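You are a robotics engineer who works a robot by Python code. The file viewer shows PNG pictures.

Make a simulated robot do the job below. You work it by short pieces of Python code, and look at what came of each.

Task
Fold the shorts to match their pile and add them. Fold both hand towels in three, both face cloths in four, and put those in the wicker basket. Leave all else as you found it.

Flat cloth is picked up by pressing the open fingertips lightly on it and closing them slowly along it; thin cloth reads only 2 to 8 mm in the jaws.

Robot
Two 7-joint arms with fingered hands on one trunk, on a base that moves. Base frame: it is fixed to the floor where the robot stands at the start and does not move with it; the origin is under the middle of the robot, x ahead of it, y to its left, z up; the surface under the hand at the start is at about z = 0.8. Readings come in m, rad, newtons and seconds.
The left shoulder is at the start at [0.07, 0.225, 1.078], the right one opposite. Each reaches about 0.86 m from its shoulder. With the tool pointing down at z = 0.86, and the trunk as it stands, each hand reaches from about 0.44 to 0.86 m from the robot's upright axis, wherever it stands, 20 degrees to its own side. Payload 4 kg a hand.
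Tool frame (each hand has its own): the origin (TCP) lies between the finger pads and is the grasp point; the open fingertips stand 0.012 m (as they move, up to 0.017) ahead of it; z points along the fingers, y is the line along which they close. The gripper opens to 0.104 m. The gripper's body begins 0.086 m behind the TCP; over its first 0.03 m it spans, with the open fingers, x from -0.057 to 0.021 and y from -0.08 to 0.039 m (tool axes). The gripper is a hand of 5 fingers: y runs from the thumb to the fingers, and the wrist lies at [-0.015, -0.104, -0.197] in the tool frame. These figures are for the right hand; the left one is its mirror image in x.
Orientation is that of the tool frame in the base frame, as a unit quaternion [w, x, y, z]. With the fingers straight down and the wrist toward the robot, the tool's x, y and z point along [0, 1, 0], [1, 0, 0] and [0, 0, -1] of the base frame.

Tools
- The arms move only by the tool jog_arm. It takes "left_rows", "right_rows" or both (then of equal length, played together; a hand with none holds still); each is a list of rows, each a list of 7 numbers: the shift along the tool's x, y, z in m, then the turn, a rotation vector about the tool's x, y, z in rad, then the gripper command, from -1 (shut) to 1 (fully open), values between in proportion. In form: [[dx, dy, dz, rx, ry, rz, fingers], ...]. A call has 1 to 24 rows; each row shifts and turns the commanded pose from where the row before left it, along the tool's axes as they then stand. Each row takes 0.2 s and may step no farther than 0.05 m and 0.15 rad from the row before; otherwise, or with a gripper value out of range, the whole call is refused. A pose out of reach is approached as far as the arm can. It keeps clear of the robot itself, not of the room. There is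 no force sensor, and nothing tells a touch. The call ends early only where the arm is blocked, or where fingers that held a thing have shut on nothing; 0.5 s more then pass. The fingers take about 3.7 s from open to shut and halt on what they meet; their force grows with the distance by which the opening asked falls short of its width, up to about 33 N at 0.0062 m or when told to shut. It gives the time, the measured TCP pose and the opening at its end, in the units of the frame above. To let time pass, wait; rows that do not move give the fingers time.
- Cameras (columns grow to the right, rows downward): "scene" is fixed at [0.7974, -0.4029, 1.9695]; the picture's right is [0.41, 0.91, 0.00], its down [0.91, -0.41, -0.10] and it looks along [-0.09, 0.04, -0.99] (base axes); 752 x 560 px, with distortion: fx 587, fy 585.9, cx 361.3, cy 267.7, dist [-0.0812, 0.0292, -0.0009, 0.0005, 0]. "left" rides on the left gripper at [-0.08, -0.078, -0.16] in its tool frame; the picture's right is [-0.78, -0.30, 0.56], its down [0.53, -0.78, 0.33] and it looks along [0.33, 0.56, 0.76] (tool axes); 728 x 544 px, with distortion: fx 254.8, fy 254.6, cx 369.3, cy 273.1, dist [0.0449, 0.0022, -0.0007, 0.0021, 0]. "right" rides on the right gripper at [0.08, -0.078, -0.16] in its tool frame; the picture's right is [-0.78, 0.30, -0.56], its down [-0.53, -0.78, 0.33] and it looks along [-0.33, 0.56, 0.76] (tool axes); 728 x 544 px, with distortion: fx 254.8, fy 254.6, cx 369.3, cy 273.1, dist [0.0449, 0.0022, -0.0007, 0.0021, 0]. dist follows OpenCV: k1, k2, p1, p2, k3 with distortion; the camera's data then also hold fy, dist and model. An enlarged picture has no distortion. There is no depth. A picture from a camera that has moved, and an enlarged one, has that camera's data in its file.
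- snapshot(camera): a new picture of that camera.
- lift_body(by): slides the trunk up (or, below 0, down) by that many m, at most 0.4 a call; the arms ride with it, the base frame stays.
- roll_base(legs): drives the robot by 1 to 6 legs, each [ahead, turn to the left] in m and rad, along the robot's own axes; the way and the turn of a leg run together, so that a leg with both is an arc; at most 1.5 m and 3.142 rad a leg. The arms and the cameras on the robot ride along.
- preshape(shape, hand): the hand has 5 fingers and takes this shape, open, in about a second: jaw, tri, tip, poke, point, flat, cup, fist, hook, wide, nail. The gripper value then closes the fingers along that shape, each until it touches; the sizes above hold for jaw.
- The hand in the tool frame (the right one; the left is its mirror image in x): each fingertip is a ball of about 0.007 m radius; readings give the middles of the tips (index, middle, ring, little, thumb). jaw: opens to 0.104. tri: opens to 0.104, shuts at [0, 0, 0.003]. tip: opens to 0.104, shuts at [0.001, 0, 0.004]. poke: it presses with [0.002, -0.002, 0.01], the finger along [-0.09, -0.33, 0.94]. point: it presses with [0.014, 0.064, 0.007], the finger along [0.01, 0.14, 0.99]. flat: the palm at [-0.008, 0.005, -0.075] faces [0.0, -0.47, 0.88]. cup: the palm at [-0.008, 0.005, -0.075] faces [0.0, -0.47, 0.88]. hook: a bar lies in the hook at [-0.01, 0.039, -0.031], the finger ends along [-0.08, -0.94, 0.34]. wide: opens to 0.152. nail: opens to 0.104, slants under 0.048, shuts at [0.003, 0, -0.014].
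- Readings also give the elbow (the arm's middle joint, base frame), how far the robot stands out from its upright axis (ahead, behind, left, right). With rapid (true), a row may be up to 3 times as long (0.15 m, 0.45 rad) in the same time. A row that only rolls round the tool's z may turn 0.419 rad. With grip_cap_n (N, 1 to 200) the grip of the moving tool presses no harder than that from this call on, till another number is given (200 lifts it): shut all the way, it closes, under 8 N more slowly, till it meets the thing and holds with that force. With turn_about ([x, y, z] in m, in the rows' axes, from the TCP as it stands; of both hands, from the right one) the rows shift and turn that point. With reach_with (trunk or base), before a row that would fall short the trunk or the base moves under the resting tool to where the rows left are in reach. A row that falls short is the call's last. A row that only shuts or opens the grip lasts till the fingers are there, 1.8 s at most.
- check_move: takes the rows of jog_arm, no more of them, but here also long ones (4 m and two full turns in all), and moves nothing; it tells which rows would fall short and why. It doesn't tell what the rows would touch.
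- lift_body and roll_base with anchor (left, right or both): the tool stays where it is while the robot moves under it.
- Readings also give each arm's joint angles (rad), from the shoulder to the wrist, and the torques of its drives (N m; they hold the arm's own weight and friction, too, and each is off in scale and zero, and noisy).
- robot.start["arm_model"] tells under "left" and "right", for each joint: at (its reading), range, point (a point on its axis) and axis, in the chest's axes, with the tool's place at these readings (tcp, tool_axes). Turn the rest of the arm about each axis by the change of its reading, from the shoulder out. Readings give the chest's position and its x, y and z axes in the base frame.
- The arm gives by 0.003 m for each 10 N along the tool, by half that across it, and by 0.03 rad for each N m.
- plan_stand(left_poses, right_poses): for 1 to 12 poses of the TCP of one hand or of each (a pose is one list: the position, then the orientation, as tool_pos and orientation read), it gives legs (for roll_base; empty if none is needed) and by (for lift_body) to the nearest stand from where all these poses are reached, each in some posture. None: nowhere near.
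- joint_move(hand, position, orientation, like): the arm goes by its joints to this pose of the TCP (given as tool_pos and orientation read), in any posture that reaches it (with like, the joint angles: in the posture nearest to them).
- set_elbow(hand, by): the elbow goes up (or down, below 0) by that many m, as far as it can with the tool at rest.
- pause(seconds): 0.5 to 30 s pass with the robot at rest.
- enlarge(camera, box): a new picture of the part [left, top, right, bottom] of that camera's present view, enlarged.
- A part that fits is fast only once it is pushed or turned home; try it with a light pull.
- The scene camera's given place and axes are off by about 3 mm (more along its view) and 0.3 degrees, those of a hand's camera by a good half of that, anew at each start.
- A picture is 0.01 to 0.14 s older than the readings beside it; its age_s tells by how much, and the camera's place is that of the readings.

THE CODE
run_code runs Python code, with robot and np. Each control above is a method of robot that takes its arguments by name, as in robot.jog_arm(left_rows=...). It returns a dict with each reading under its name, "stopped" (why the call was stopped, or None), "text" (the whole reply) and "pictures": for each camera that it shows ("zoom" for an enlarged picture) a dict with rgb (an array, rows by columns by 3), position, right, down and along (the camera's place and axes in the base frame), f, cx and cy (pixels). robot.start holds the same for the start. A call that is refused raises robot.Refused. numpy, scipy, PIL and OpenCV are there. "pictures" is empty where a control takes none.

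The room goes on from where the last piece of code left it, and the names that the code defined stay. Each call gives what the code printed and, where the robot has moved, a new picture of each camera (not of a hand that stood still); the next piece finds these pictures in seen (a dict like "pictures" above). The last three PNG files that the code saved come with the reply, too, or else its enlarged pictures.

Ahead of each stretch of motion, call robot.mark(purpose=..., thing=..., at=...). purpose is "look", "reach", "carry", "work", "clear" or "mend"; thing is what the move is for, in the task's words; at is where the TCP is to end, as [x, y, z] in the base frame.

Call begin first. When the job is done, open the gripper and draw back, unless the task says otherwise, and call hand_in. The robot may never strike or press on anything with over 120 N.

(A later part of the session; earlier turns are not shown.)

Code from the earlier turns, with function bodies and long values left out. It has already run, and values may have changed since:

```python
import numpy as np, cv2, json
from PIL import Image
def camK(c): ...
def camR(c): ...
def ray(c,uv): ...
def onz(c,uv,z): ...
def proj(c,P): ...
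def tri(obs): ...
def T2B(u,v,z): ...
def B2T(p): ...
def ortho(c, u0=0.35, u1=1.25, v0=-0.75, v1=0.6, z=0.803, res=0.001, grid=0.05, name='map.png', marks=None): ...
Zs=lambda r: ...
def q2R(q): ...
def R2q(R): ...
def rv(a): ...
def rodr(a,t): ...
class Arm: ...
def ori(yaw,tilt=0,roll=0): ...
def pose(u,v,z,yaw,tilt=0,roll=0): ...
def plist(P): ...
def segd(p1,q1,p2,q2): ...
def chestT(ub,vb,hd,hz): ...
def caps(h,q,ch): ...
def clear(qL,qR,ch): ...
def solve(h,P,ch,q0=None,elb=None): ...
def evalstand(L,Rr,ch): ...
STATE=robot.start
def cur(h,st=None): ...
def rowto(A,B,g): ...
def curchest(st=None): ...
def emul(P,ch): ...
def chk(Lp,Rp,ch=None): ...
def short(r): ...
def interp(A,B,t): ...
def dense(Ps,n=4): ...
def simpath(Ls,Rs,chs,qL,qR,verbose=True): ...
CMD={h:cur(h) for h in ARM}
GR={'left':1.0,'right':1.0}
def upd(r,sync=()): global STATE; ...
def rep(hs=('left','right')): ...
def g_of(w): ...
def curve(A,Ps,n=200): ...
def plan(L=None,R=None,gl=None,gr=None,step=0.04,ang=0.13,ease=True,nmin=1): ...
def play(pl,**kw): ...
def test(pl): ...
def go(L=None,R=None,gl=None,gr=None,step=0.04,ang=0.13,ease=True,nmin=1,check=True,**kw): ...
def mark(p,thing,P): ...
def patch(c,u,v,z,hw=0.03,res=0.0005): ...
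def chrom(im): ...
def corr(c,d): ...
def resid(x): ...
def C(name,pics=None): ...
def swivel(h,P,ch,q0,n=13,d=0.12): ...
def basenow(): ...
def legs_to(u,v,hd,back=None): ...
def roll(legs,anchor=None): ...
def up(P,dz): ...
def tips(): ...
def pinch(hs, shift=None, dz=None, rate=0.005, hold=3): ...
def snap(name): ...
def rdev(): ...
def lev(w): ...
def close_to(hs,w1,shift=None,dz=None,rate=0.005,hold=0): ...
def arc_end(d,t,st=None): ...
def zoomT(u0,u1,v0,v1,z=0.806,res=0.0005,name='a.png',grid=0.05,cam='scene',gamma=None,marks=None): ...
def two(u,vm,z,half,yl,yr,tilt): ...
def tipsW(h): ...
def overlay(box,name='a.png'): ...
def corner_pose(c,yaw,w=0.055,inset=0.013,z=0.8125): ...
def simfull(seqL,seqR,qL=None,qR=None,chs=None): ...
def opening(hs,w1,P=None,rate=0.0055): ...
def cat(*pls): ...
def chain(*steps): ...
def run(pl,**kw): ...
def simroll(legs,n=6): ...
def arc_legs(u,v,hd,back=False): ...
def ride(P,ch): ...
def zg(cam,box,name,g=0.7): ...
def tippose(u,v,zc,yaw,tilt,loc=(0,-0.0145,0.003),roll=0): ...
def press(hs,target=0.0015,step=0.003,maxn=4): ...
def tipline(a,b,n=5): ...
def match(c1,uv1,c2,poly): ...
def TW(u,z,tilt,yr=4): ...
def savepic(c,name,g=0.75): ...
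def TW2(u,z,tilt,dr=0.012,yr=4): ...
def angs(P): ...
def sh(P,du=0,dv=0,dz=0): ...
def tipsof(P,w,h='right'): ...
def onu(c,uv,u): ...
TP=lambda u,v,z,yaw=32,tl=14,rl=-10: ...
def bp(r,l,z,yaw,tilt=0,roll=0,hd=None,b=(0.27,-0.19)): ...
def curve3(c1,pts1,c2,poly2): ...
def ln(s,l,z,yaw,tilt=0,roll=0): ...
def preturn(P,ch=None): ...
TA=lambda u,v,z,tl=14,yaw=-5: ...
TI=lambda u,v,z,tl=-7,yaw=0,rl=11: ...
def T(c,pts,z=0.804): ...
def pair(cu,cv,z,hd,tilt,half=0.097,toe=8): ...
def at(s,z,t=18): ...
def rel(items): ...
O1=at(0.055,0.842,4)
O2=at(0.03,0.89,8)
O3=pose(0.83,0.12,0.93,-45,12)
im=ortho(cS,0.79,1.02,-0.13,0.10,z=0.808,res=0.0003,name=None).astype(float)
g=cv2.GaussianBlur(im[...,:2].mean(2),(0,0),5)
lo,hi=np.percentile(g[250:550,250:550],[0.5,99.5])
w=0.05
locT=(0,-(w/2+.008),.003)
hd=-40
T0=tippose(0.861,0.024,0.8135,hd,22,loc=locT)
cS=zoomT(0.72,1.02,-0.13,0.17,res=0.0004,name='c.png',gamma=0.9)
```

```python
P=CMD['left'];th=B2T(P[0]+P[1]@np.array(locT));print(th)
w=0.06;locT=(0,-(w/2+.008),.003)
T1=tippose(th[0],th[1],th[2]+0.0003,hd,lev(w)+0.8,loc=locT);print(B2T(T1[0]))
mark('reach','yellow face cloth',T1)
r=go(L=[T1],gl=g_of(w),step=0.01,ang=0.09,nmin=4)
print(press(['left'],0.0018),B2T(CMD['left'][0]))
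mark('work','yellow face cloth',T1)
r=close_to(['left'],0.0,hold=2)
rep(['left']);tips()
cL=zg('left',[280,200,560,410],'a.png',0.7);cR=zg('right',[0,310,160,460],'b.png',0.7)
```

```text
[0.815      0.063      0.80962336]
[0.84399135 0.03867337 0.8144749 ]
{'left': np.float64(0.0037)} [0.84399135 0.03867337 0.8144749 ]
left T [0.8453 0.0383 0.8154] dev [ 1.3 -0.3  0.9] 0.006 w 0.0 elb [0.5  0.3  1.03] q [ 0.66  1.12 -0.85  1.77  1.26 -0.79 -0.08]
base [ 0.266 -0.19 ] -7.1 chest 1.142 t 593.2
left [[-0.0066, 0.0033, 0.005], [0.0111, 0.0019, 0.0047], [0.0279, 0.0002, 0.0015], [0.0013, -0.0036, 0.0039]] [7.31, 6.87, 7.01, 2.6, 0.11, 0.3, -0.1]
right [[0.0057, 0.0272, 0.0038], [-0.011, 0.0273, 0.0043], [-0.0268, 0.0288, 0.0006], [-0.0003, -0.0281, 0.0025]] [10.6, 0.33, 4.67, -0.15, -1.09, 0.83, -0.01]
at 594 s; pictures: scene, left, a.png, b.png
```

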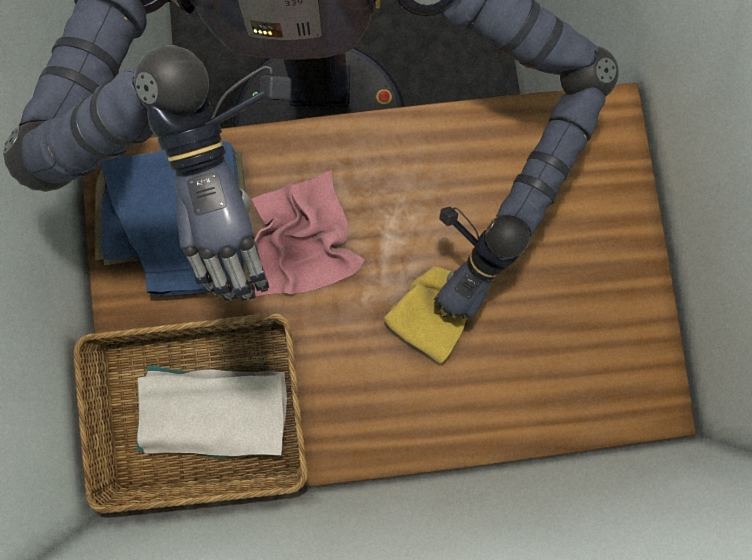

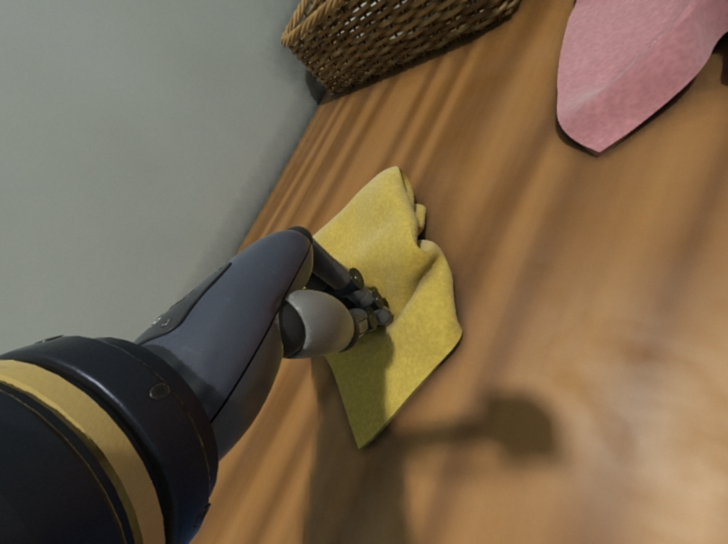

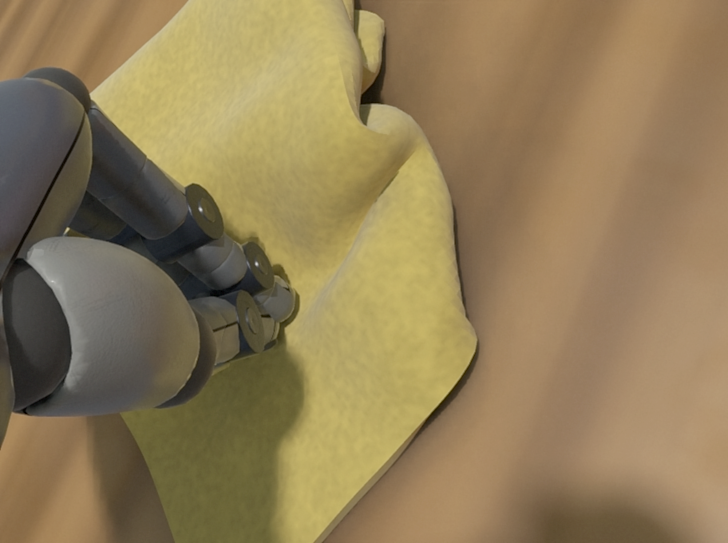

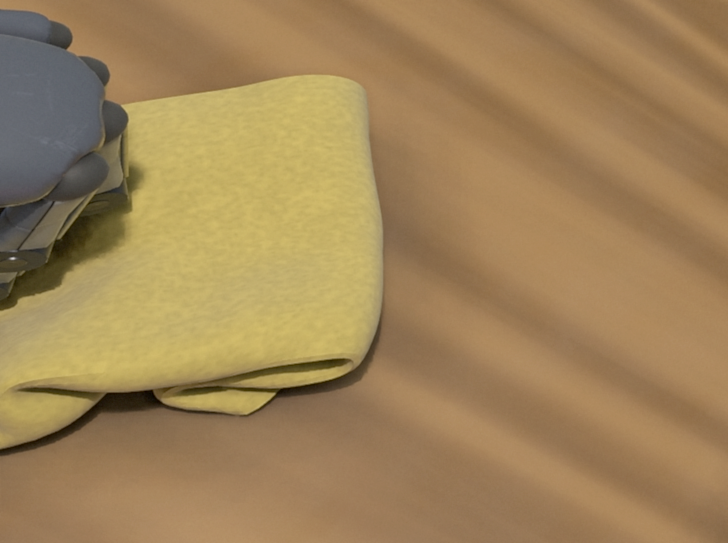

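```python
cL=snap('left')
E=np.array(T(cL,[(461,335),(440,365),(415,392),(390,420),(360,447),(340,400),(458,300),(445,262)],0.807));print(E)
f=np.array([np.cos(np.radians(hd)),np.sin(np.radians(hd))]);n=np.array([-f[1],f[0]]);p0=B2T(cur('left')[0])[:2]
print(((E-p0)@np.array([f,n]).T).round(3))
cL=zg('left',[330,310,490,460],'a.png',0.7)
```

```text
[[ 0.785  0.024]
 [ 0.79   0.046]
 [ 0.798  0.068]
 [ 0.806  0.092]
 [ 0.818  0.117]
 [ 0.849  0.104]
 [ 0.795  0.003]
 [ 0.815 -0.021]]
[[-0.037 -0.05 ]
 [-0.047 -0.03 ]
 [-0.055 -0.008]
 [-0.065  0.016]
 [-0.071  0.043]
 [-0.039  0.053]
 [-0.016 -0.059]
 [ 0.015 -0.065]]
at 597 s; pictures: a.png
```

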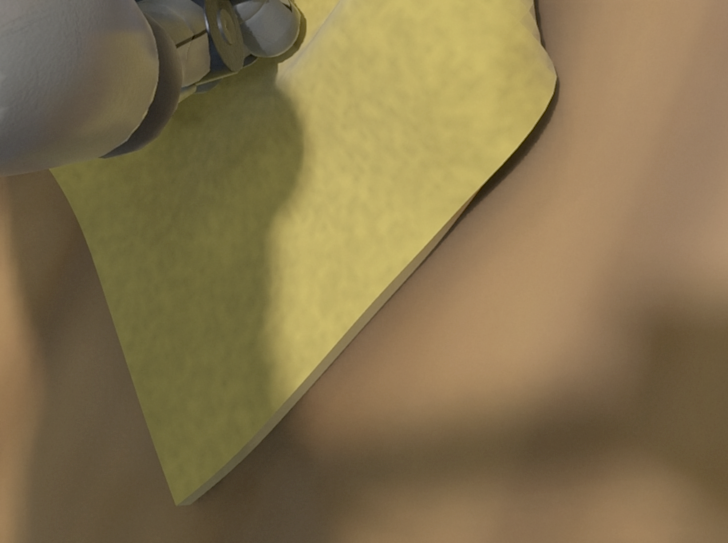

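```python
w=0.062;locT=(0,-(w/2+.008),.003);hd=-31
f2=np.array([np.cos(np.radians(hd)),np.sin(np.radians(hd))])
tp=np.array([0.801,0.077])+0.025*f2;print(tp)
T0=tippose(tp[0],tp[1],0.8118,hd,7,loc=locT)
mark('mend','yellow face cloth',T0)
r=run(chain(lambda:plan(L=[up(CMD['left'],0.012)],step=0.012,ease=False),lambda:opening(['left'],w,{'left':up(T0,0.012)},rate=0.008),lambda:plan(L=[T0],step=0.008,ease=False)))
print(press(['left'],0.0012));rep(['left']);tips()
P=cur('left');print([B2T(P[0]+P[1]@np.array(t)).round(4).tolist() for t in STATE['left_fingertips']])
cL=zg('left',[280,200,560,450],'a.png',0.7)
```

```text
[0.82242918 0.06412405]
STOPPED: stopped in row 2 (left hand): the held thing left the tool; the commanded pose is now the measured one
time: 597.7
left_tool_pos: [0.8143, -0.2269, 0.8219]
left_orientation: [0.039, 0.962, 0.271, 0.011]
left_grip_width: 0.0
left_shape: jaw
left_fingertips: [[-0.0066, 0.0015, 0.0038], [0.0126, 0.0038, 0.0042], [0.0277, -0.0004, 0.0015], [0.0424, 0.001, -0.0138], [0.0019, 0.0036, 0.0009]]
left_joint angles: [0.674, 1.127, -0.841, 1.784, 1.262, -0.806, -0.075]
left_joint torques: [8.59, 6.62, 8.26, 2.95, 0.23, 0.54, -0.05]
left_elbow: [0.573, 0.128, 1.029]
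right_tool_pos: [0.6825, -0.4877, 1.2806]
right_orientation: [0.195, 0.731, 0.631, 0.169]
right_grip_width: 0.0384
right_shape: jaw
right_finge
{'left': np.float64(0.0023)}
left T [0.8447 0.0388 0.8152] dev [ 0.2 -0.   2.3] 0.002 w 0.0635 elb [0.5  0.3  1.03] q [ 0.66  1.12 -0.84  1.77  1.26 -0.8  -0.08]
base [ 0.266 -0.19 ] -7.1 chest 1.142 t 600.0
left [[-0.0054, 0.0379, 0.0039], [0.0114, 0.0376, 0.0043], [0.0286, 0.0383, -0.0002], [-0.0001, -0.0388, 0.0038]] [7.43, 6.3, 6.5, 2.73, 0.16, 0.41, -0.08]
right [[0.0057, 0.0272, 0.0038], [-0.011, 0.0273, 0.0043], [-0.0268, 0.0288, 0.0006], [-0.0003, -0.0281, 0.0025]] [10.2, 0.21, 5.03, -0.18, -1.12, 0.83, -0.08]
[[0.8702, 0.01, 0.8144], [0.8809, 0.023, 0.8139], [0.8923, 0.0359, 0.8184], [0.9033, 0.0453, 0.8301], [0.8153, 0.0635, 0.8083]]
at 600 s; pictures: scene, left, a.png
```

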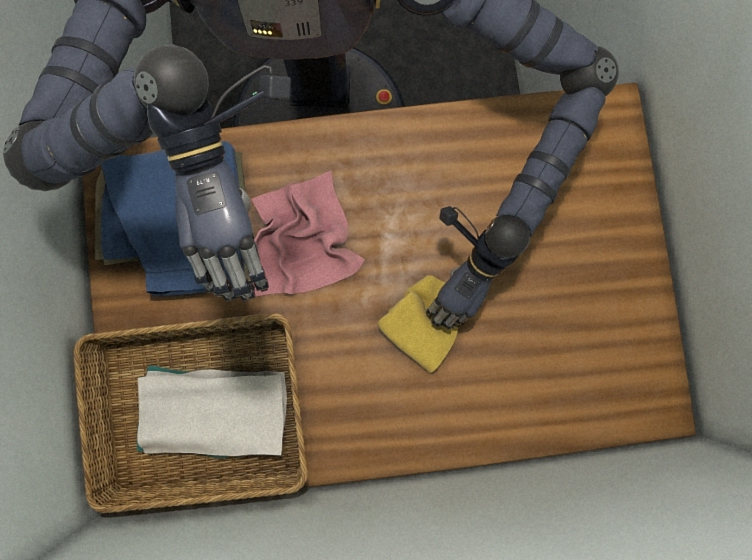

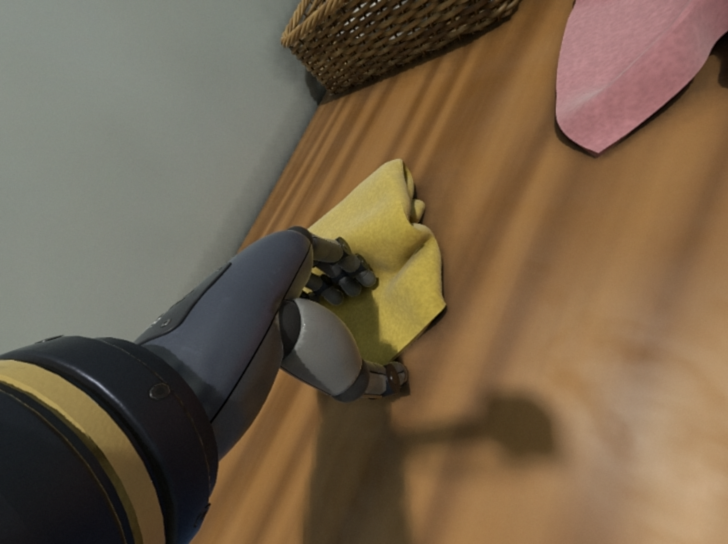

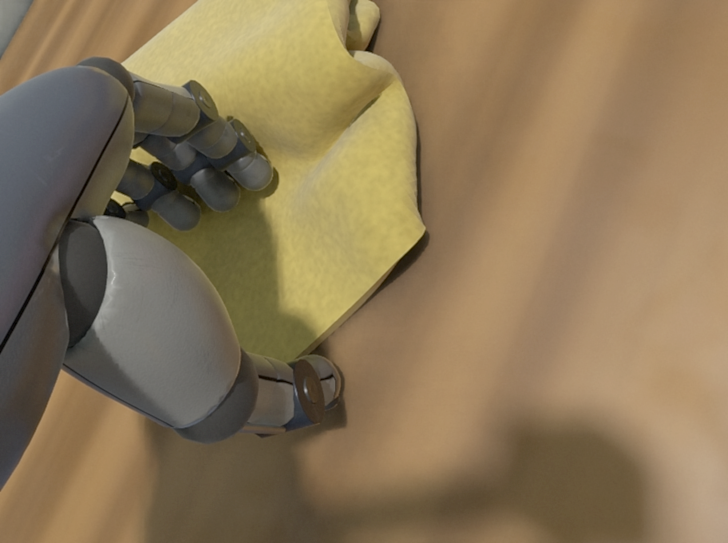

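```python
P=CMD['left'];tilt0=np.degrees(np.arcsin(P[1][2,1]));yh=B2T(P[1][:,1]);hd=np.degrees(np.arctan2(yh[1],yh[0]));print(tilt0,hd)
def close_step(h,c,hd,w0,zt,dzf,rate=0.005,hold=2,wend=0.0):
    f=np.array([np.cos(np.radians(hd)),np.sin(np.radians(hd))]);rows=[]
    ws=list(np.arange(w0,0.0,-rate))+[0.0]*(hold+1)
    for w in ws:
        we=max(w,0.012);s=we+0.015;t=np.degrees(np.arcsin((dzf+0.001)/s))
        th=c-f*(we/2+0.008)
        rows.append((tippose(th[0],th[1],zt,hd,t,loc=(0,-(we/2+.008),.003)),g_of(w) if w>0.0125 else -1.0))
    return {h:rows}
pl=close_step('left',B2T(P[0])[:2],hd,0.062,0.8058,0.0058)
print(B2T(pl['left'][0][0][0]),B2T(pl['left'][-1][0][0]))
mark('work','yellow face cloth',pl['left'][-1][0])
r=play(pl)
rep(['left']);tips()
cL=zg('left',[280,200,560,410],'a.png',0.7);cR=zg('right',[0,310,160,460],'b.png',0.7)
```

```text
4.643480610771812 -40.334496621087816
[0.84411293 0.03905577 0.81223243] [0.84351109 0.03956679 0.81222922]
left T [0.8439 0.0398 0.813 ] dev [0.4 0.2 0.8] 0.003 w 0.0069 elb [0.48 0.31 1.03] q [ 0.53  1.19 -0.81  1.8   1.31 -0.52 -0.15]
base [ 0.266 -0.19 ] -7.1 chest 1.142 t 603.7
left [[-0.0153, 0.009, 0.0026], [0.0126, 0.0144, 0.0031], [0.0277, 0.008, 0.0018], [-0.0017, 0.0012, -0.0021]] [6.89, 7.3, 7.99, 2.9, 0.19, 0.55, -0.09]
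right [[0.0057, 0.0272, 0.0038], [-0.011, 0.0273, 0.0043], [-0.0268, 0.0288, 0.0006], [-0.0003, -0.0281, 0.0025]] [10.34, 0.08, 4.8, -0.43, -1.08, 0.76, -0.09]
at 605 s; pictures: scene, left, a.png, b.png
```

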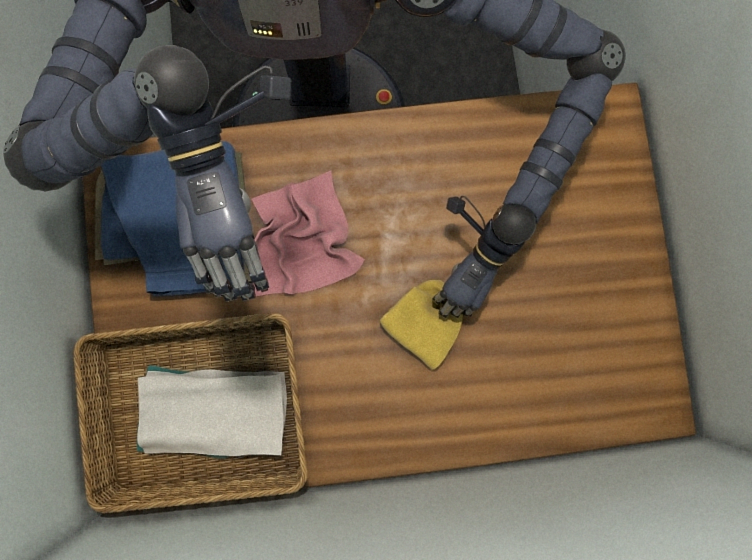

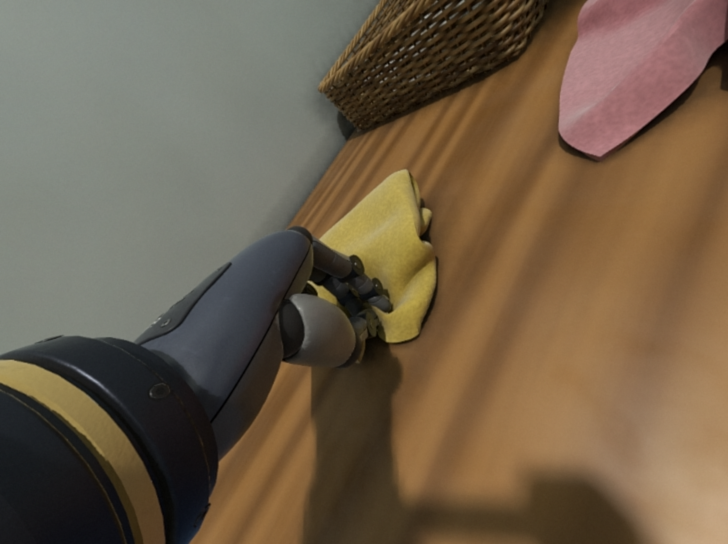

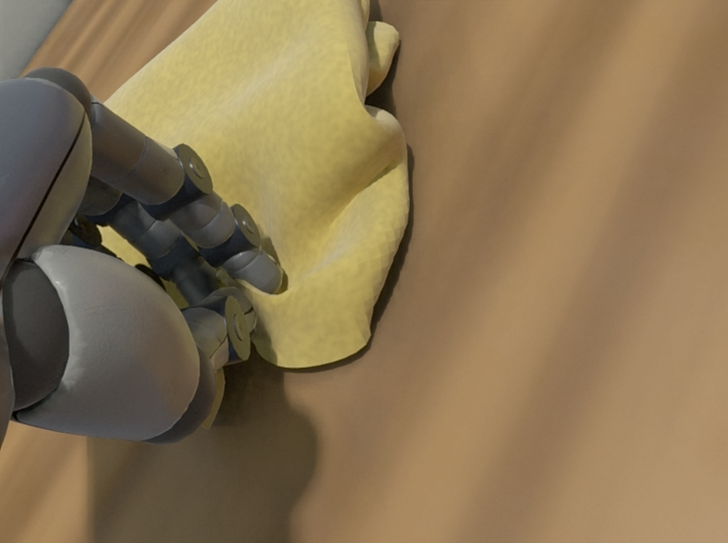

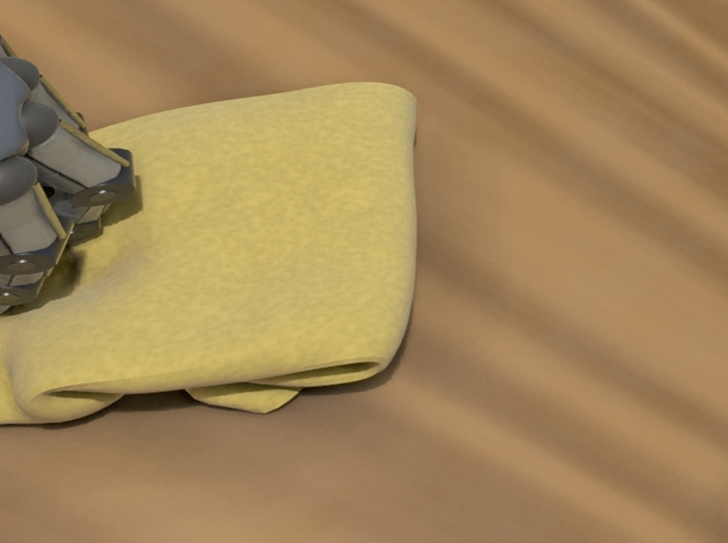

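```python
c=B2T(CMD['left'][0])
mark('carry','yellow face cloth',pose(1.0,-0.37,0.88,0))
r=go(L=[pose(c[0]+0.005,c[1]-0.004,0.85,-40,18),pose(c[0]+0.025,c[1]-0.02,0.90,-40,22)],step=0.015)
rep(['left']);tips()
cL=zg('left',[280,200,560,410],'a.png',0.7);cR=zg('right',[0,280,180,450],'b.png',0.7)
```

```text
left T [0.869  0.02   0.9003] dev [0.5 0.5 0.3] 0.006 w 0.0044 elb [0.49 0.31 1.04] q [ 0.63  1.2  -0.73  1.86  1.35 -0.57 -0.1 ]
base [ 0.266 -0.19 ] -7.1 chest 1.142 t 607.2
left [[-0.0088, 0.01, 0.0043], [0.0121, 0.0164, 0.0053], [0.028, 0.0054, 0.0006], [0.003, 0.0029, -0.0025]] [7.96, 7.1, 8.61, 2.44, 0.22, 0.7, -0.03]
right [[0.0057, 0.0272, 0.0038], [-0.011, 0.0273, 0.0043], [-0.0268, 0.0288, 0.0006], [-0.0003, -0.0281, 0.0025]] [10.69, 0.47, 4.98, -0.28, -1.1, 0.86, -0.09]
at 607 s; pictures: scene, left, a.png, b.png
```

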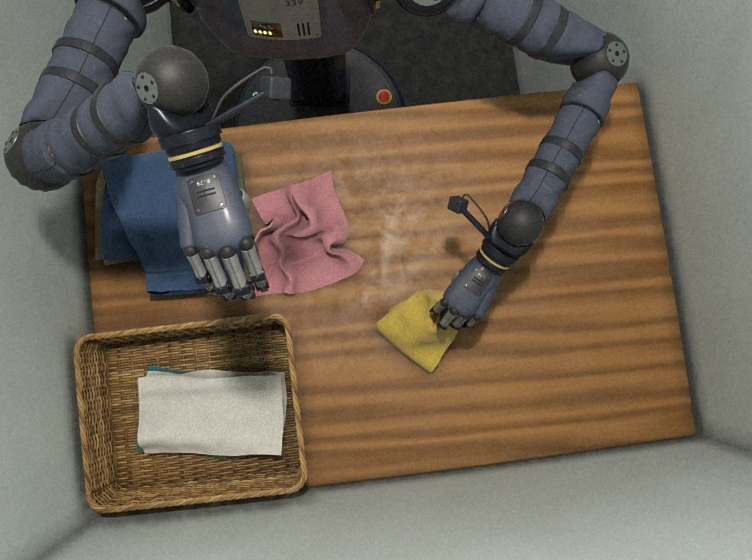

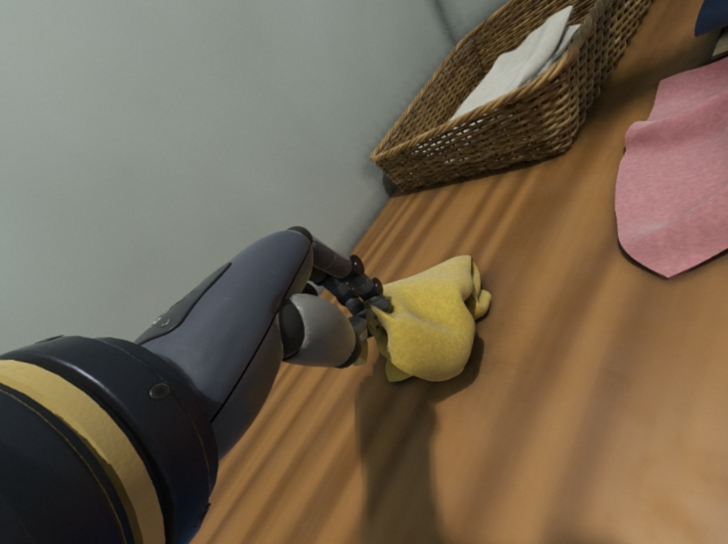

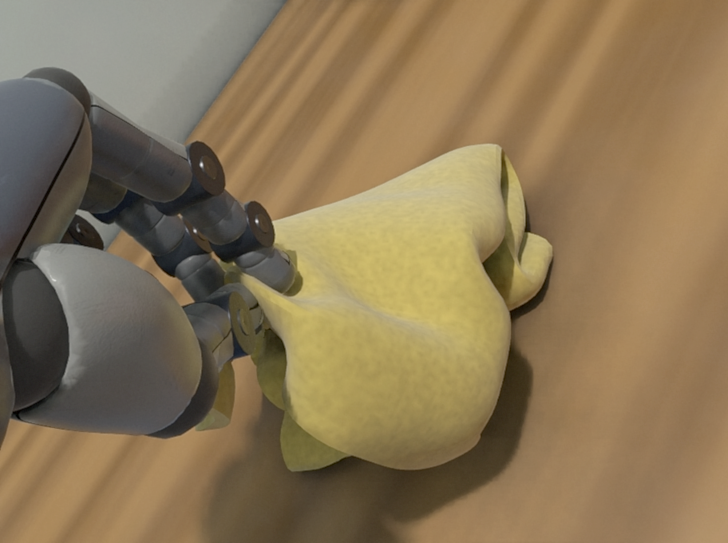

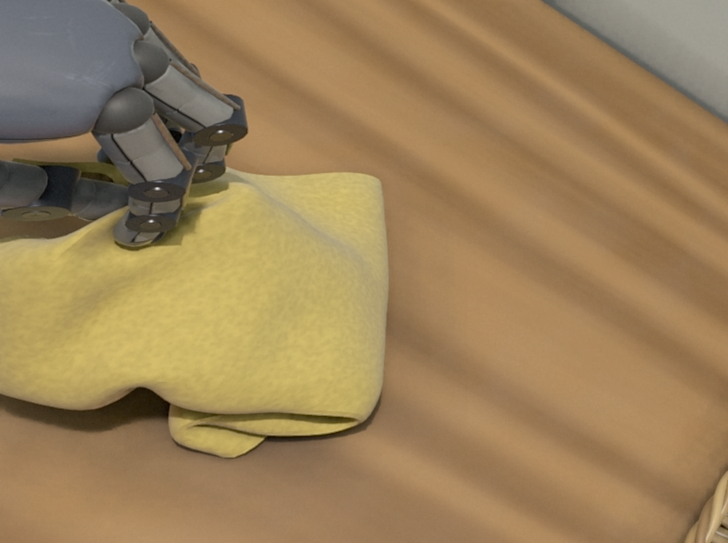

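```python
B1=pose(c[0]+0.003,c[1]-0.002,0.85,-40,18);B2=pose(c[0]-0.012,c[1]+0.01,0.826,-38,14)
B3=pose(c[0]-0.025,c[1]+0.02,0.83,-36,12);B4=pose(c[0]-0.04,c[1]+0.035,0.885,-34,10)
mark('mend','yellow face cloth',B2)
r=go(L=[B1,B2],step=0.015)
r=run(chain(lambda:opening(['left'],0.05,{'left':B3}),lambda:plan(L=[B4],gl=g_of(0.07),step=0.015)))
rep(['left'])
cL=zg('left',[300,170,560,410],'a.png',0.7);cR=zg('right',[0,310,160,460],'b.png',0.7)
cS=zoomT(0.72,1.02,-0.13,0.17,res=0.0004,name='c.png',gamma=0.9)
```

```text
left T [0.8037 0.0744 0.885 ] dev [ 0.1 -0.1  0. ] 0.005 w 0.0699 elb [0.45 0.34 1.1 ] q [ 0.52  1.43 -0.71  2.03  1.27 -0.65  0.14]
base [ 0.266 -0.19 ] -7.1 chest 1.142 t 612.3
at 612 s; pictures: scene, left, a.png, b.png, c.png
```

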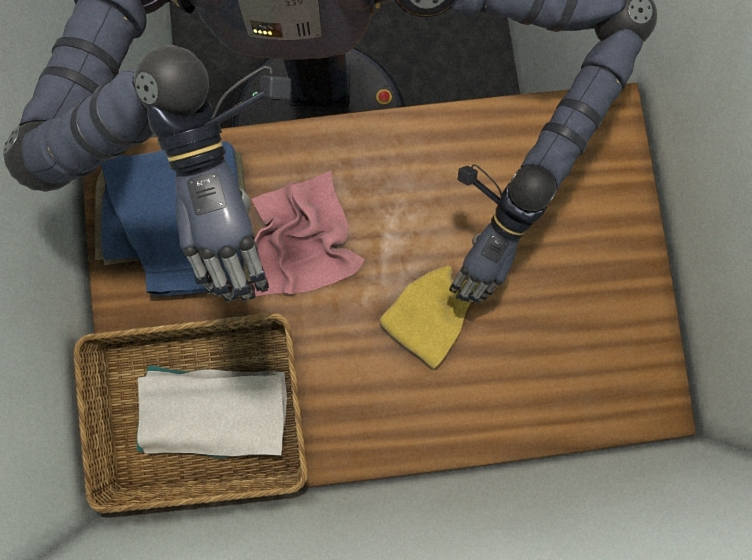

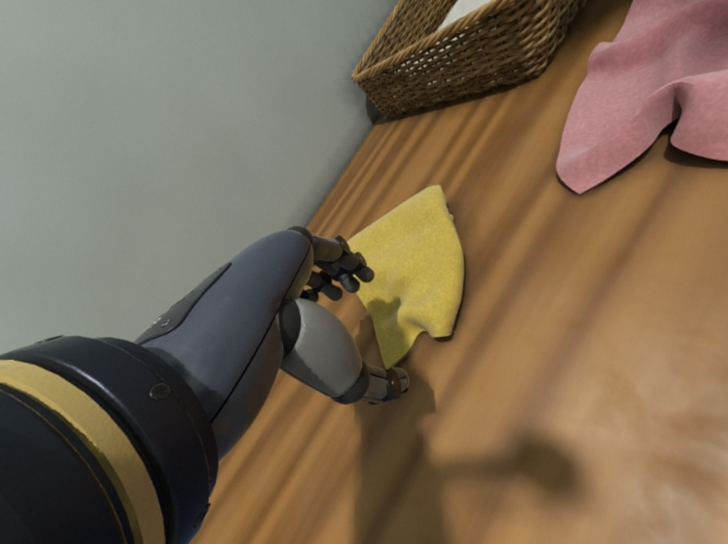

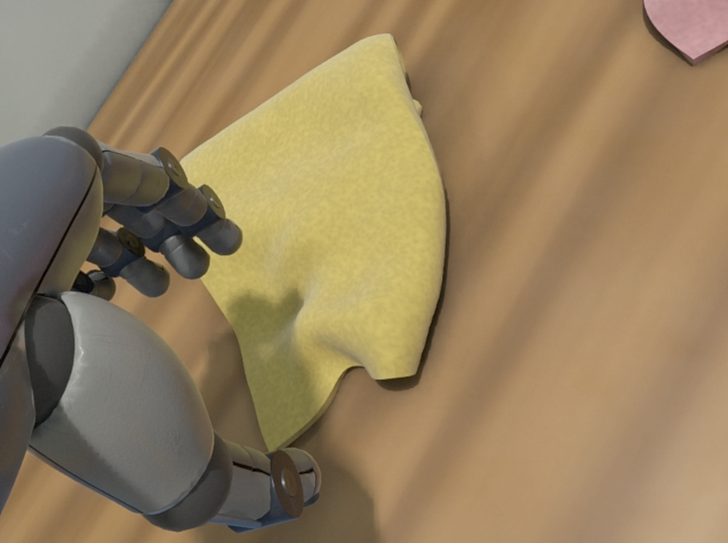

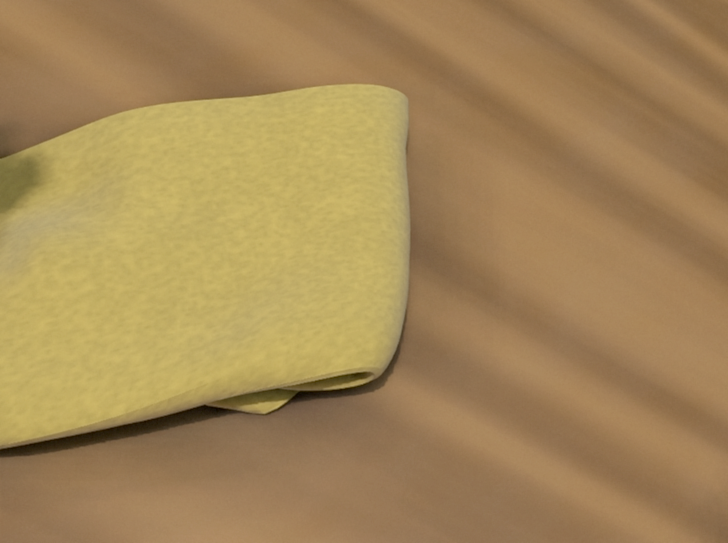

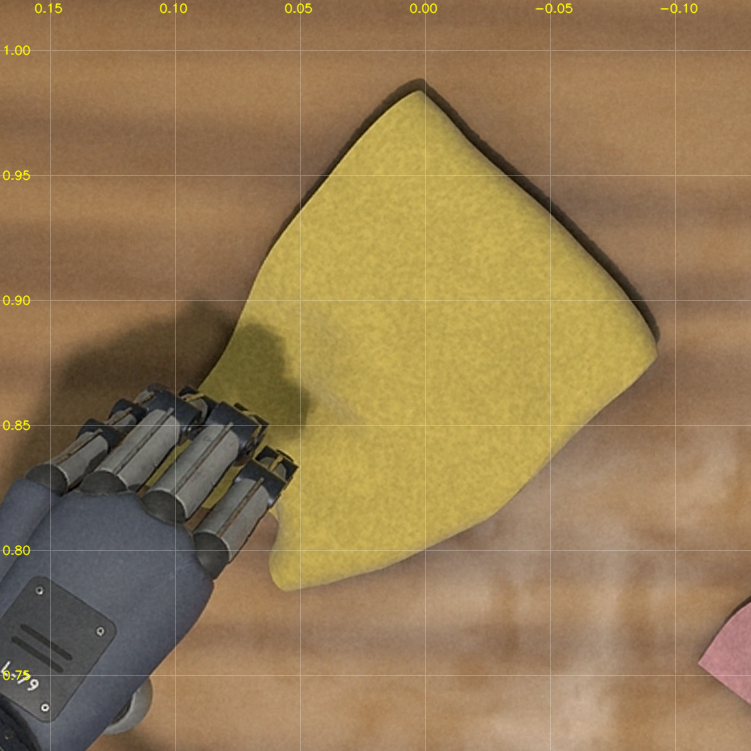

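```python
w=0.06;locT=(0,-(w/2+.008),.003)
T0=tippose(0.812,0.018,0.8145,-34,22,loc=locT);T1=tippose(0.735,0.06,0.8135,-30,18,loc=locT);T2=tippose(0.665,0.075,0.8135,-26,16,loc=locT)
print(short(chk([up(T0,0.03),T0,T1,T2],None)));simfull([up(T0,0.03),T0,T1,T2],[CMD['right']]*4)
mark('mend','yellow face cloth',T2)
r=go(L=[up(T0,0.03),T0],gl=g_of(w),step=[0.03,0.012])
print(press(['left'],0.0015));dz=B2T(CMD['left'][0]-T0[0])[2];print(dz)
r=go(L=[up(T1,dz+0.001),up(T2,dz+0.001)],step=0.028)
rep(['left'])
cL=zg('left',[300,140,600,420],'a.png',0.7)
cS=zoomT(0.62,1.02,-0.18,0.22,res=0.0005,name='c.png',gamma=0.9)
```

```text
every row is in reach
left fingertips at the last pose, as n
0 err 0.0 arm/wall/body [0.34 0.1  0.25] eL [0.45 0.34 1.1 ] eR [ 0.61 -0.54  1.2 ] [ 0.5  1.4 -0.7  2.   1.3 -0.7  0.1] [ 1.7  0.3 -0.9  1.8  0.8 -1.7  0.9]
1 err 0.0 arm/wall/body [0.34 0.1  0.25] eL [0.48 0.31 1.02] eR [ 0.61 -0.54  1.2 ] [ 0.5  1.2 -0.7  2.   0.8 -0.5  0.4] [ 1.7  0.3 -0.9  1.8  0.8 -1.7  0.9]
2 err 0.0 arm/wall/body [0.34 0.1  0.25] eL [0.47 0.31 1.01] eR [ 0.61 -0.54  1.2 ] [ 0.4  1.1 -0.7  2.   0.8 -0.5  0.4] [ 1.7  0.3 -0.9  1.8  0.8 -1.7  0.9]
3 err 0.0 arm/wall/body [0.34 0.1  0.25] eL [0.42 0.34 1.08] eR [ 0.61 -0.54  1.2 ] [ 0.   1.4 -0.5  2.2  0.5 -0.4  0.8] [ 1.7  0.3 -0.9  1.8  0.8 -1.7  0.9]
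4 err 0.0 arm/wall/body [0.34 0.1  0.19] eL [0.43 0.35 1.18] eR [ 0.61 -0.54  1.2 ] [-0.3  1.7 -0.5  2.4 -0.3 -0.5  1.7] [ 1.7  0.3 -0.9  1.8  0.8 -1.7  0.9]
{'left': np.float64(0.0013)}
-0.0014915827475565635
left T [0.6973 0.0588 0.8277] dev [ 0.2 -0.5  1.3] 0.002 w 0.0605 elb [0.43 0.35 1.18] q [-0.19  1.72 -0.56  2.37 -0.26 -0.48  1.69]
base [ 0.266 -0.19 ] -7.1 chest 1.142 t 616.4
at 616 s; pictures: scene, left, a.png, c.png
```

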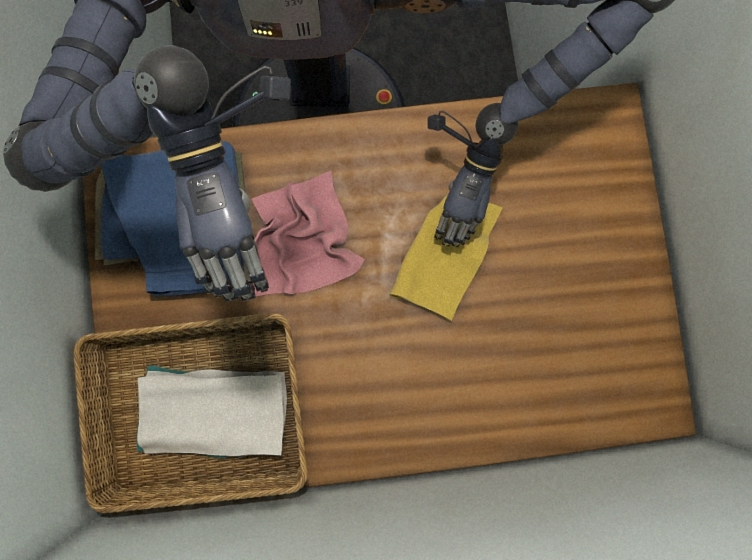

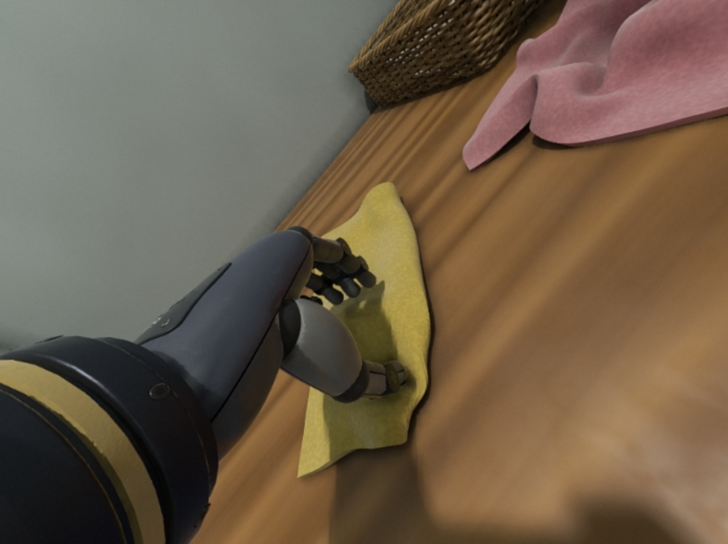

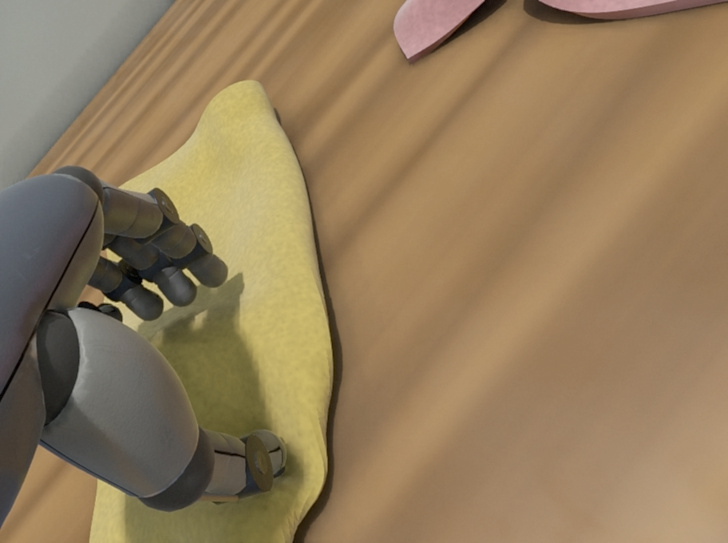

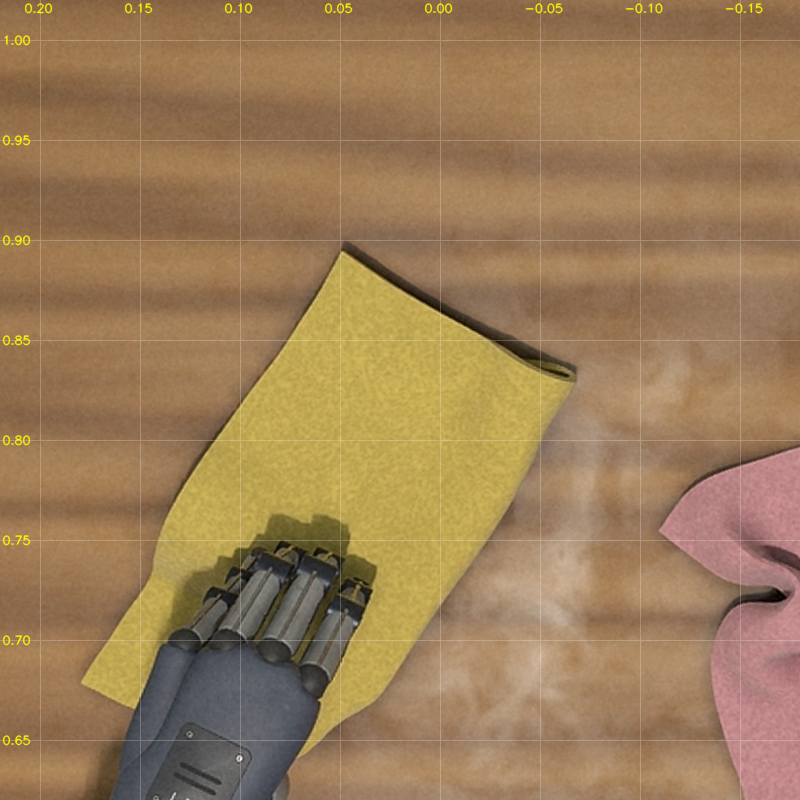

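```python
w=0.07;hd=-29
X0=pose(0.804,0.024,0.8165,hd,lev(w)+1.0)
Lw=[sh(CMD['left'],0.01,0,0.03),pose(0.775,0.035,0.858,hd,10),up(X0,0.02),X0]
print(short(chk(Lw,None)));simfull(Lw,[CMD['right']]*4)
mark('reach','yellow face cloth',X0)
r=go(L=Lw,gl=[GR['left'],g_of(w),g_of(w),g_of(w)],step=[0.02,0.03,0.02,0.01])
print(press(['left'],0.0018));rep(['left'])
P=cur('left');print([B2T(P[0]+P[1]@np.array(t)).round(4).tolist() for t in STATE['left_fingertips']])
cL=zg('left',[280,200,600,500],'a.png',0.7)
```

```text
every row is in reach
left fingertips at the last pose, as n
0 err 0.0 arm/wall/body [0.34 0.1  0.19] eL [0.43 0.35 1.17] eR [ 0.61 -0.54  1.2 ] [-0.2  1.7 -0.6  2.4 -0.3 -0.5  1.7] [ 1.7  0.3 -0.9  1.8  0.8 -1.7  0.9]
1 err 0.0 arm/wall/body [0.34 0.1  0.2 ] eL [0.43 0.34 1.21] eR [ 0.61 -0.54  1.2 ] [-0.2  1.8 -0.5  2.4 -0.2 -0.5  1.7] [ 1.7  0.3 -0.9  1.8  0.8 -1.7  0.9]
2 err 0.0 arm/wall/body [0.34 0.1  0.22] eL [0.51 0.31 1.22] eR [ 0.61 -0.54  1.2 ] [-0.8  2.   0.2  2.2  0.3 -0.4  1.5] [ 1.7  0.3 -0.9  1.8  0.8 -1.7  0.9]
3 err 0.0 arm/wall/body [0.33 0.1  0.25] eL [0.57 0.25 1.26] eR [ 0.61 -0.54  1.2 ] [-0.9  2.3  0.3  2.   0.5 -0.3  1.5] [ 1.7  0.3 -0.9  1.8  0.8 -1.7  0.9]
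4 err 0.0 arm/wall/body [0.34 0.1  0.25] eL [0.58 0.26 1.24] eR [ 0.61 -0.54  1.2 ] [-1.   2.2  0.3  2.   0.4 -0.3  1.6] [ 1.7  0.3 -0.9  1.8  0.8 -1.7  0.9]
{'left': np.float64(0.0021)}
left T [0.8043 0.0229 0.8186] dev [ 0.3 -1.1  2.1] 0.005 w 0.0697 elb [0.58 0.25 1.24] q [-0.99  2.25  0.32  2.    0.36 -0.31  1.63]
base [ 0.266 -0.19 ] -7.1 chest 1.141 t 618.9
[[0.8384, -0.0034, 0.8158], [0.8465, 0.012, 0.8171], [0.8549, 0.0253, 0.8212], [0.8601, 0.0401, 0.8331], [0.7662, 0.0445, 0.8128]]
at 619 s; pictures: scene, left, a.png
```

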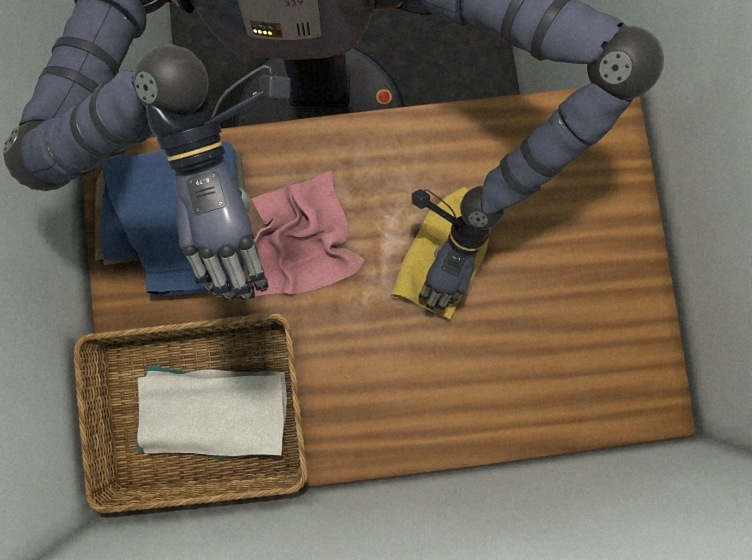

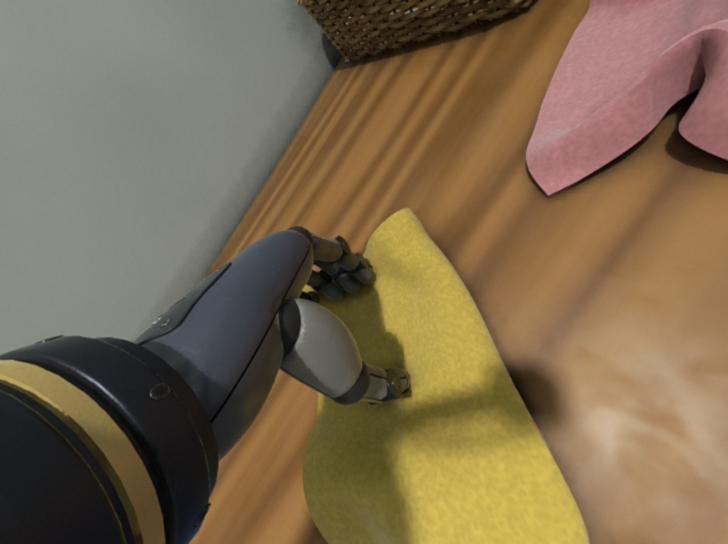

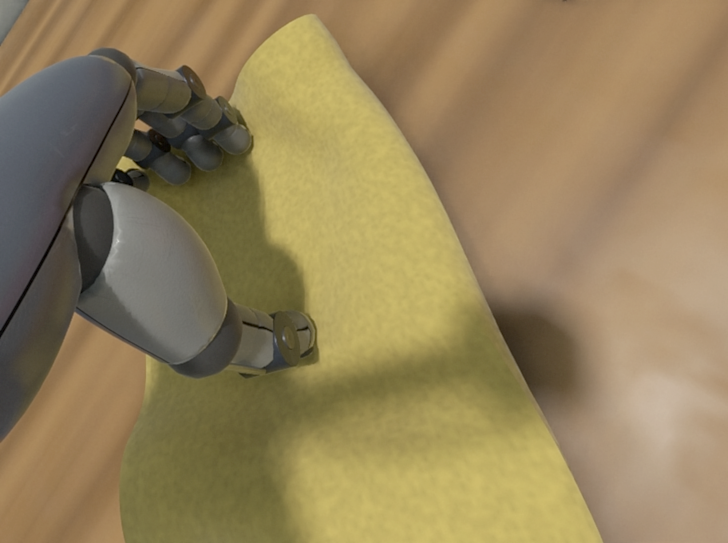

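```python
for s in swivel('left',CMD['left'],curchest(),np.array(STATE['left_joint angles']),n=30,d=0.15)[:31:3]: print(s[0],s[1].round(2),s[2].round(2),round(s[3],2))
```

```text
-29 [-2.12  1.9   1.78  2.    0.92 -0.75  0.58] [0.51 0.32 1.08] -0.97
-26 [-2.12  1.9   1.78  2.    0.92 -0.75  0.58] [0.51 0.32 1.08] -0.97
-23 [-2.12  1.9   1.78  2.    0.92 -0.75  0.58] [0.51 0.32 1.08] -0.97
-20 [-2.12  1.9   1.78  2.    0.92 -0.75  0.58] [0.51 0.32 1.08] -0.97
-17 [-2.12  1.9   1.78  2.    0.92 -0.75  0.58] [0.51 0.32 1.08] -0.97
-14 [-1.9   1.89  1.52  2.    0.91 -0.68  0.65] [0.52 0.31 1.1 ] -0.74
-11 [-1.62  1.91  1.19  2.    0.88 -0.61  0.75] [0.53 0.31 1.13] -0.47
-8 [-1.36  1.97  0.87  2.    0.83 -0.52  0.89] [0.54 0.3  1.16] -0.21
-5 [-1.16  2.07  0.59  2.    0.72 -0.42  1.11] [0.56 0.29 1.19] -0.01
-2 [-1.04  2.18  0.4   2.    0.52 -0.34  1.41] [0.57 0.27 1.22] 0.11
0 [-1.    2.25  0.32  2.    0.36 -0.31  1.63] [0.58 0.25 1.24] 0.16
at 619 s; pictures: none, as the robot has not moved
```

```python
hd2=-15;f=np.array([np.cos(np.radians(hd2)),np.sin(np.radians(hd2))]);cF=np.array([0.745,0.03])  # middle of the second fold
def at(s,z,t=5): return pose(*(cF+s*f),z,hd2,t)
Fw=[pose(0.785,0.035,0.90,-27,4),pose(0.79,0.03,1.0,-22,4),at(0.15,1.015,6),at(0.12,0.975,6),at(0.06,0.92,6),at(0.015,0.875,4),at(0.04,0.85,2),at(0.07,0.828,0)]
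print(short(chk(Fw,None)));simfull(Fw,[CMD['right']]*len(Fw))
```

```text
every row is in reach
left fingertips at the last pose, as n
0 err 0.0 arm/wall/body [0.34 0.1  0.25] eL [0.58 0.25 1.24] eR [ 0.61 -0.54  1.2 ] [-1.   2.2  0.3  2.   0.4 -0.3  1.6] [ 1.7  0.3 -0.9  1.8  0.8 -1.7  0.9]
1 err 0.0 arm/wall/body [0.33 0.1  0.25] eL [0.53 0.25 1.31] eR [ 0.61 -0.54  1.2 ] [-0.6  2.3  0.1  2.2  0.5 -0.3  1.6] [ 1.7  0.3 -0.9  1.8  0.8 -1.7  0.9]
2 err 0.034 arm/wall/body [0.25 0.1  0.25] eL [0.48 0.2  1.39] eR [ 0.61 -0.54  1.2 ] [-0.3  2.5 -0.1  2.2  1.  -0.   1.5] [ 1.7  0.3 -0.9  1.8  0.8 -1.7  0.9]
3 err 0.0 arm/wall/body [0.19 0.1  0.25] eL [0.55 0.19 1.36] eR [ 0.61 -0.54  1.2 ] [-0.6  2.5  0.3  1.9  1.5 -0.4  1. ] [ 1.7  0.3 -0.9  1.8  0.8 -1.7  0.9]
4 err 0.0 arm/wall/body [0.2  0.1  0.25] eL [0.55 0.21 1.34] eR [ 0.61 -0.54  1.2 ] [-0.6  2.5  0.3  2.   1.1 -0.4  1.3] [ 1.7  0.3 -0.9  1.8  0.8 -1.7  0.9]
5 err 0.0 arm/wall/body [0.24 0.1  0.25] eL [0.54 0.27 1.29] eR [ 0.61 -0.54  1.2 ] [-0.7  2.2  0.3  2.2  0.7 -0.6  1.5] [ 1.7  0.3 -0.9  1.8  0.8 -1.7  0.9]
6 err 0.0 arm/wall/body [0.3  0.1  0.25] eL [0.53 0.29 1.25] eR [ 0.61 -0.54  1.2 ] [-0.8  2.1  0.3  2.3  0.6 -0.7  1.6] [ 1.7  0.3 -0.9  1.8  0.8 -1.7  0.9]
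7 err 0.0 arm/wall/body [0.34 0.1  0.25] eL [0.56 0.27 1.25] eR [ 0.61 -0.54  1.2 ] [-0.9  2.2  0.4  2.2  0.6 -0.6  1.6] [ 1.7  0.3 -0.9  1.8  0.8 -1.7  0.9]
8 err 0.0 arm/wall/body [0.33 0.1  0.25] eL [0.59 0.24 1.24] eR [ 0.61 -0.54  1.2 ] [-1.   2.3  0.4  2.   0.6 -0.5  1.6] [ 1.7  0.3 -0.9  1.8  0.8 -1.7  0.9]
at 619 s; pictures: scene
```

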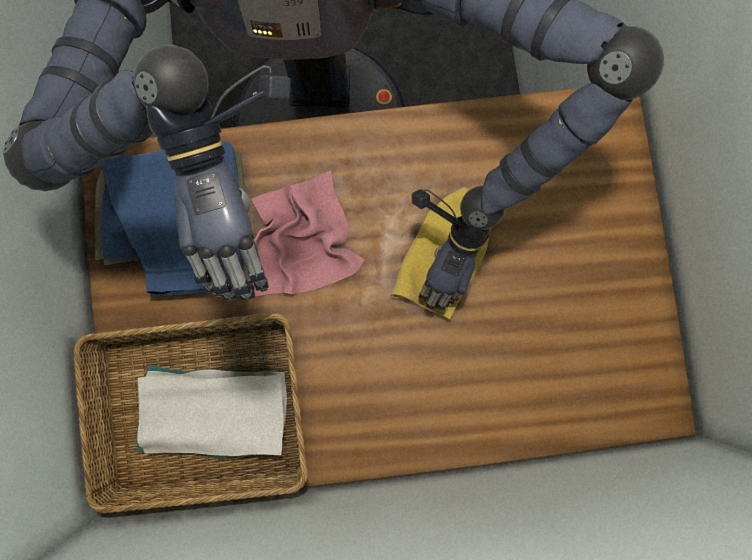

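```python
locT=(0,-(w/2+.008),.003);P=CMD['left'];th=B2T(P[0]+P[1]@np.array(locT))
X1=tippose(th[0],th[1],th[2]+0.0004,hd,lev(w)-0.6,loc=locT)
r=go(L=[X1],ease=False,nmin=1)
P=cur('left');print(B2T(P[0]-CMD['left'][0]).round(4),[B2T(P[0]+P[1]@np.array(t)).round(4).tolist() for t in STATE['left_fingertips']])
cL=zg('left',[280,200,600,500],'a.png',0.7)
```

```text
[ 0.0004 -0.0013  0.0021] [[0.8386, -0.0037, 0.8141], [0.8466, 0.0116, 0.8154], [0.8552, 0.0249, 0.8195], [0.8605, 0.0396, 0.8314], [0.7675, 0.0436, 0.8134]]
at 620 s; pictures: scene, a.png
```

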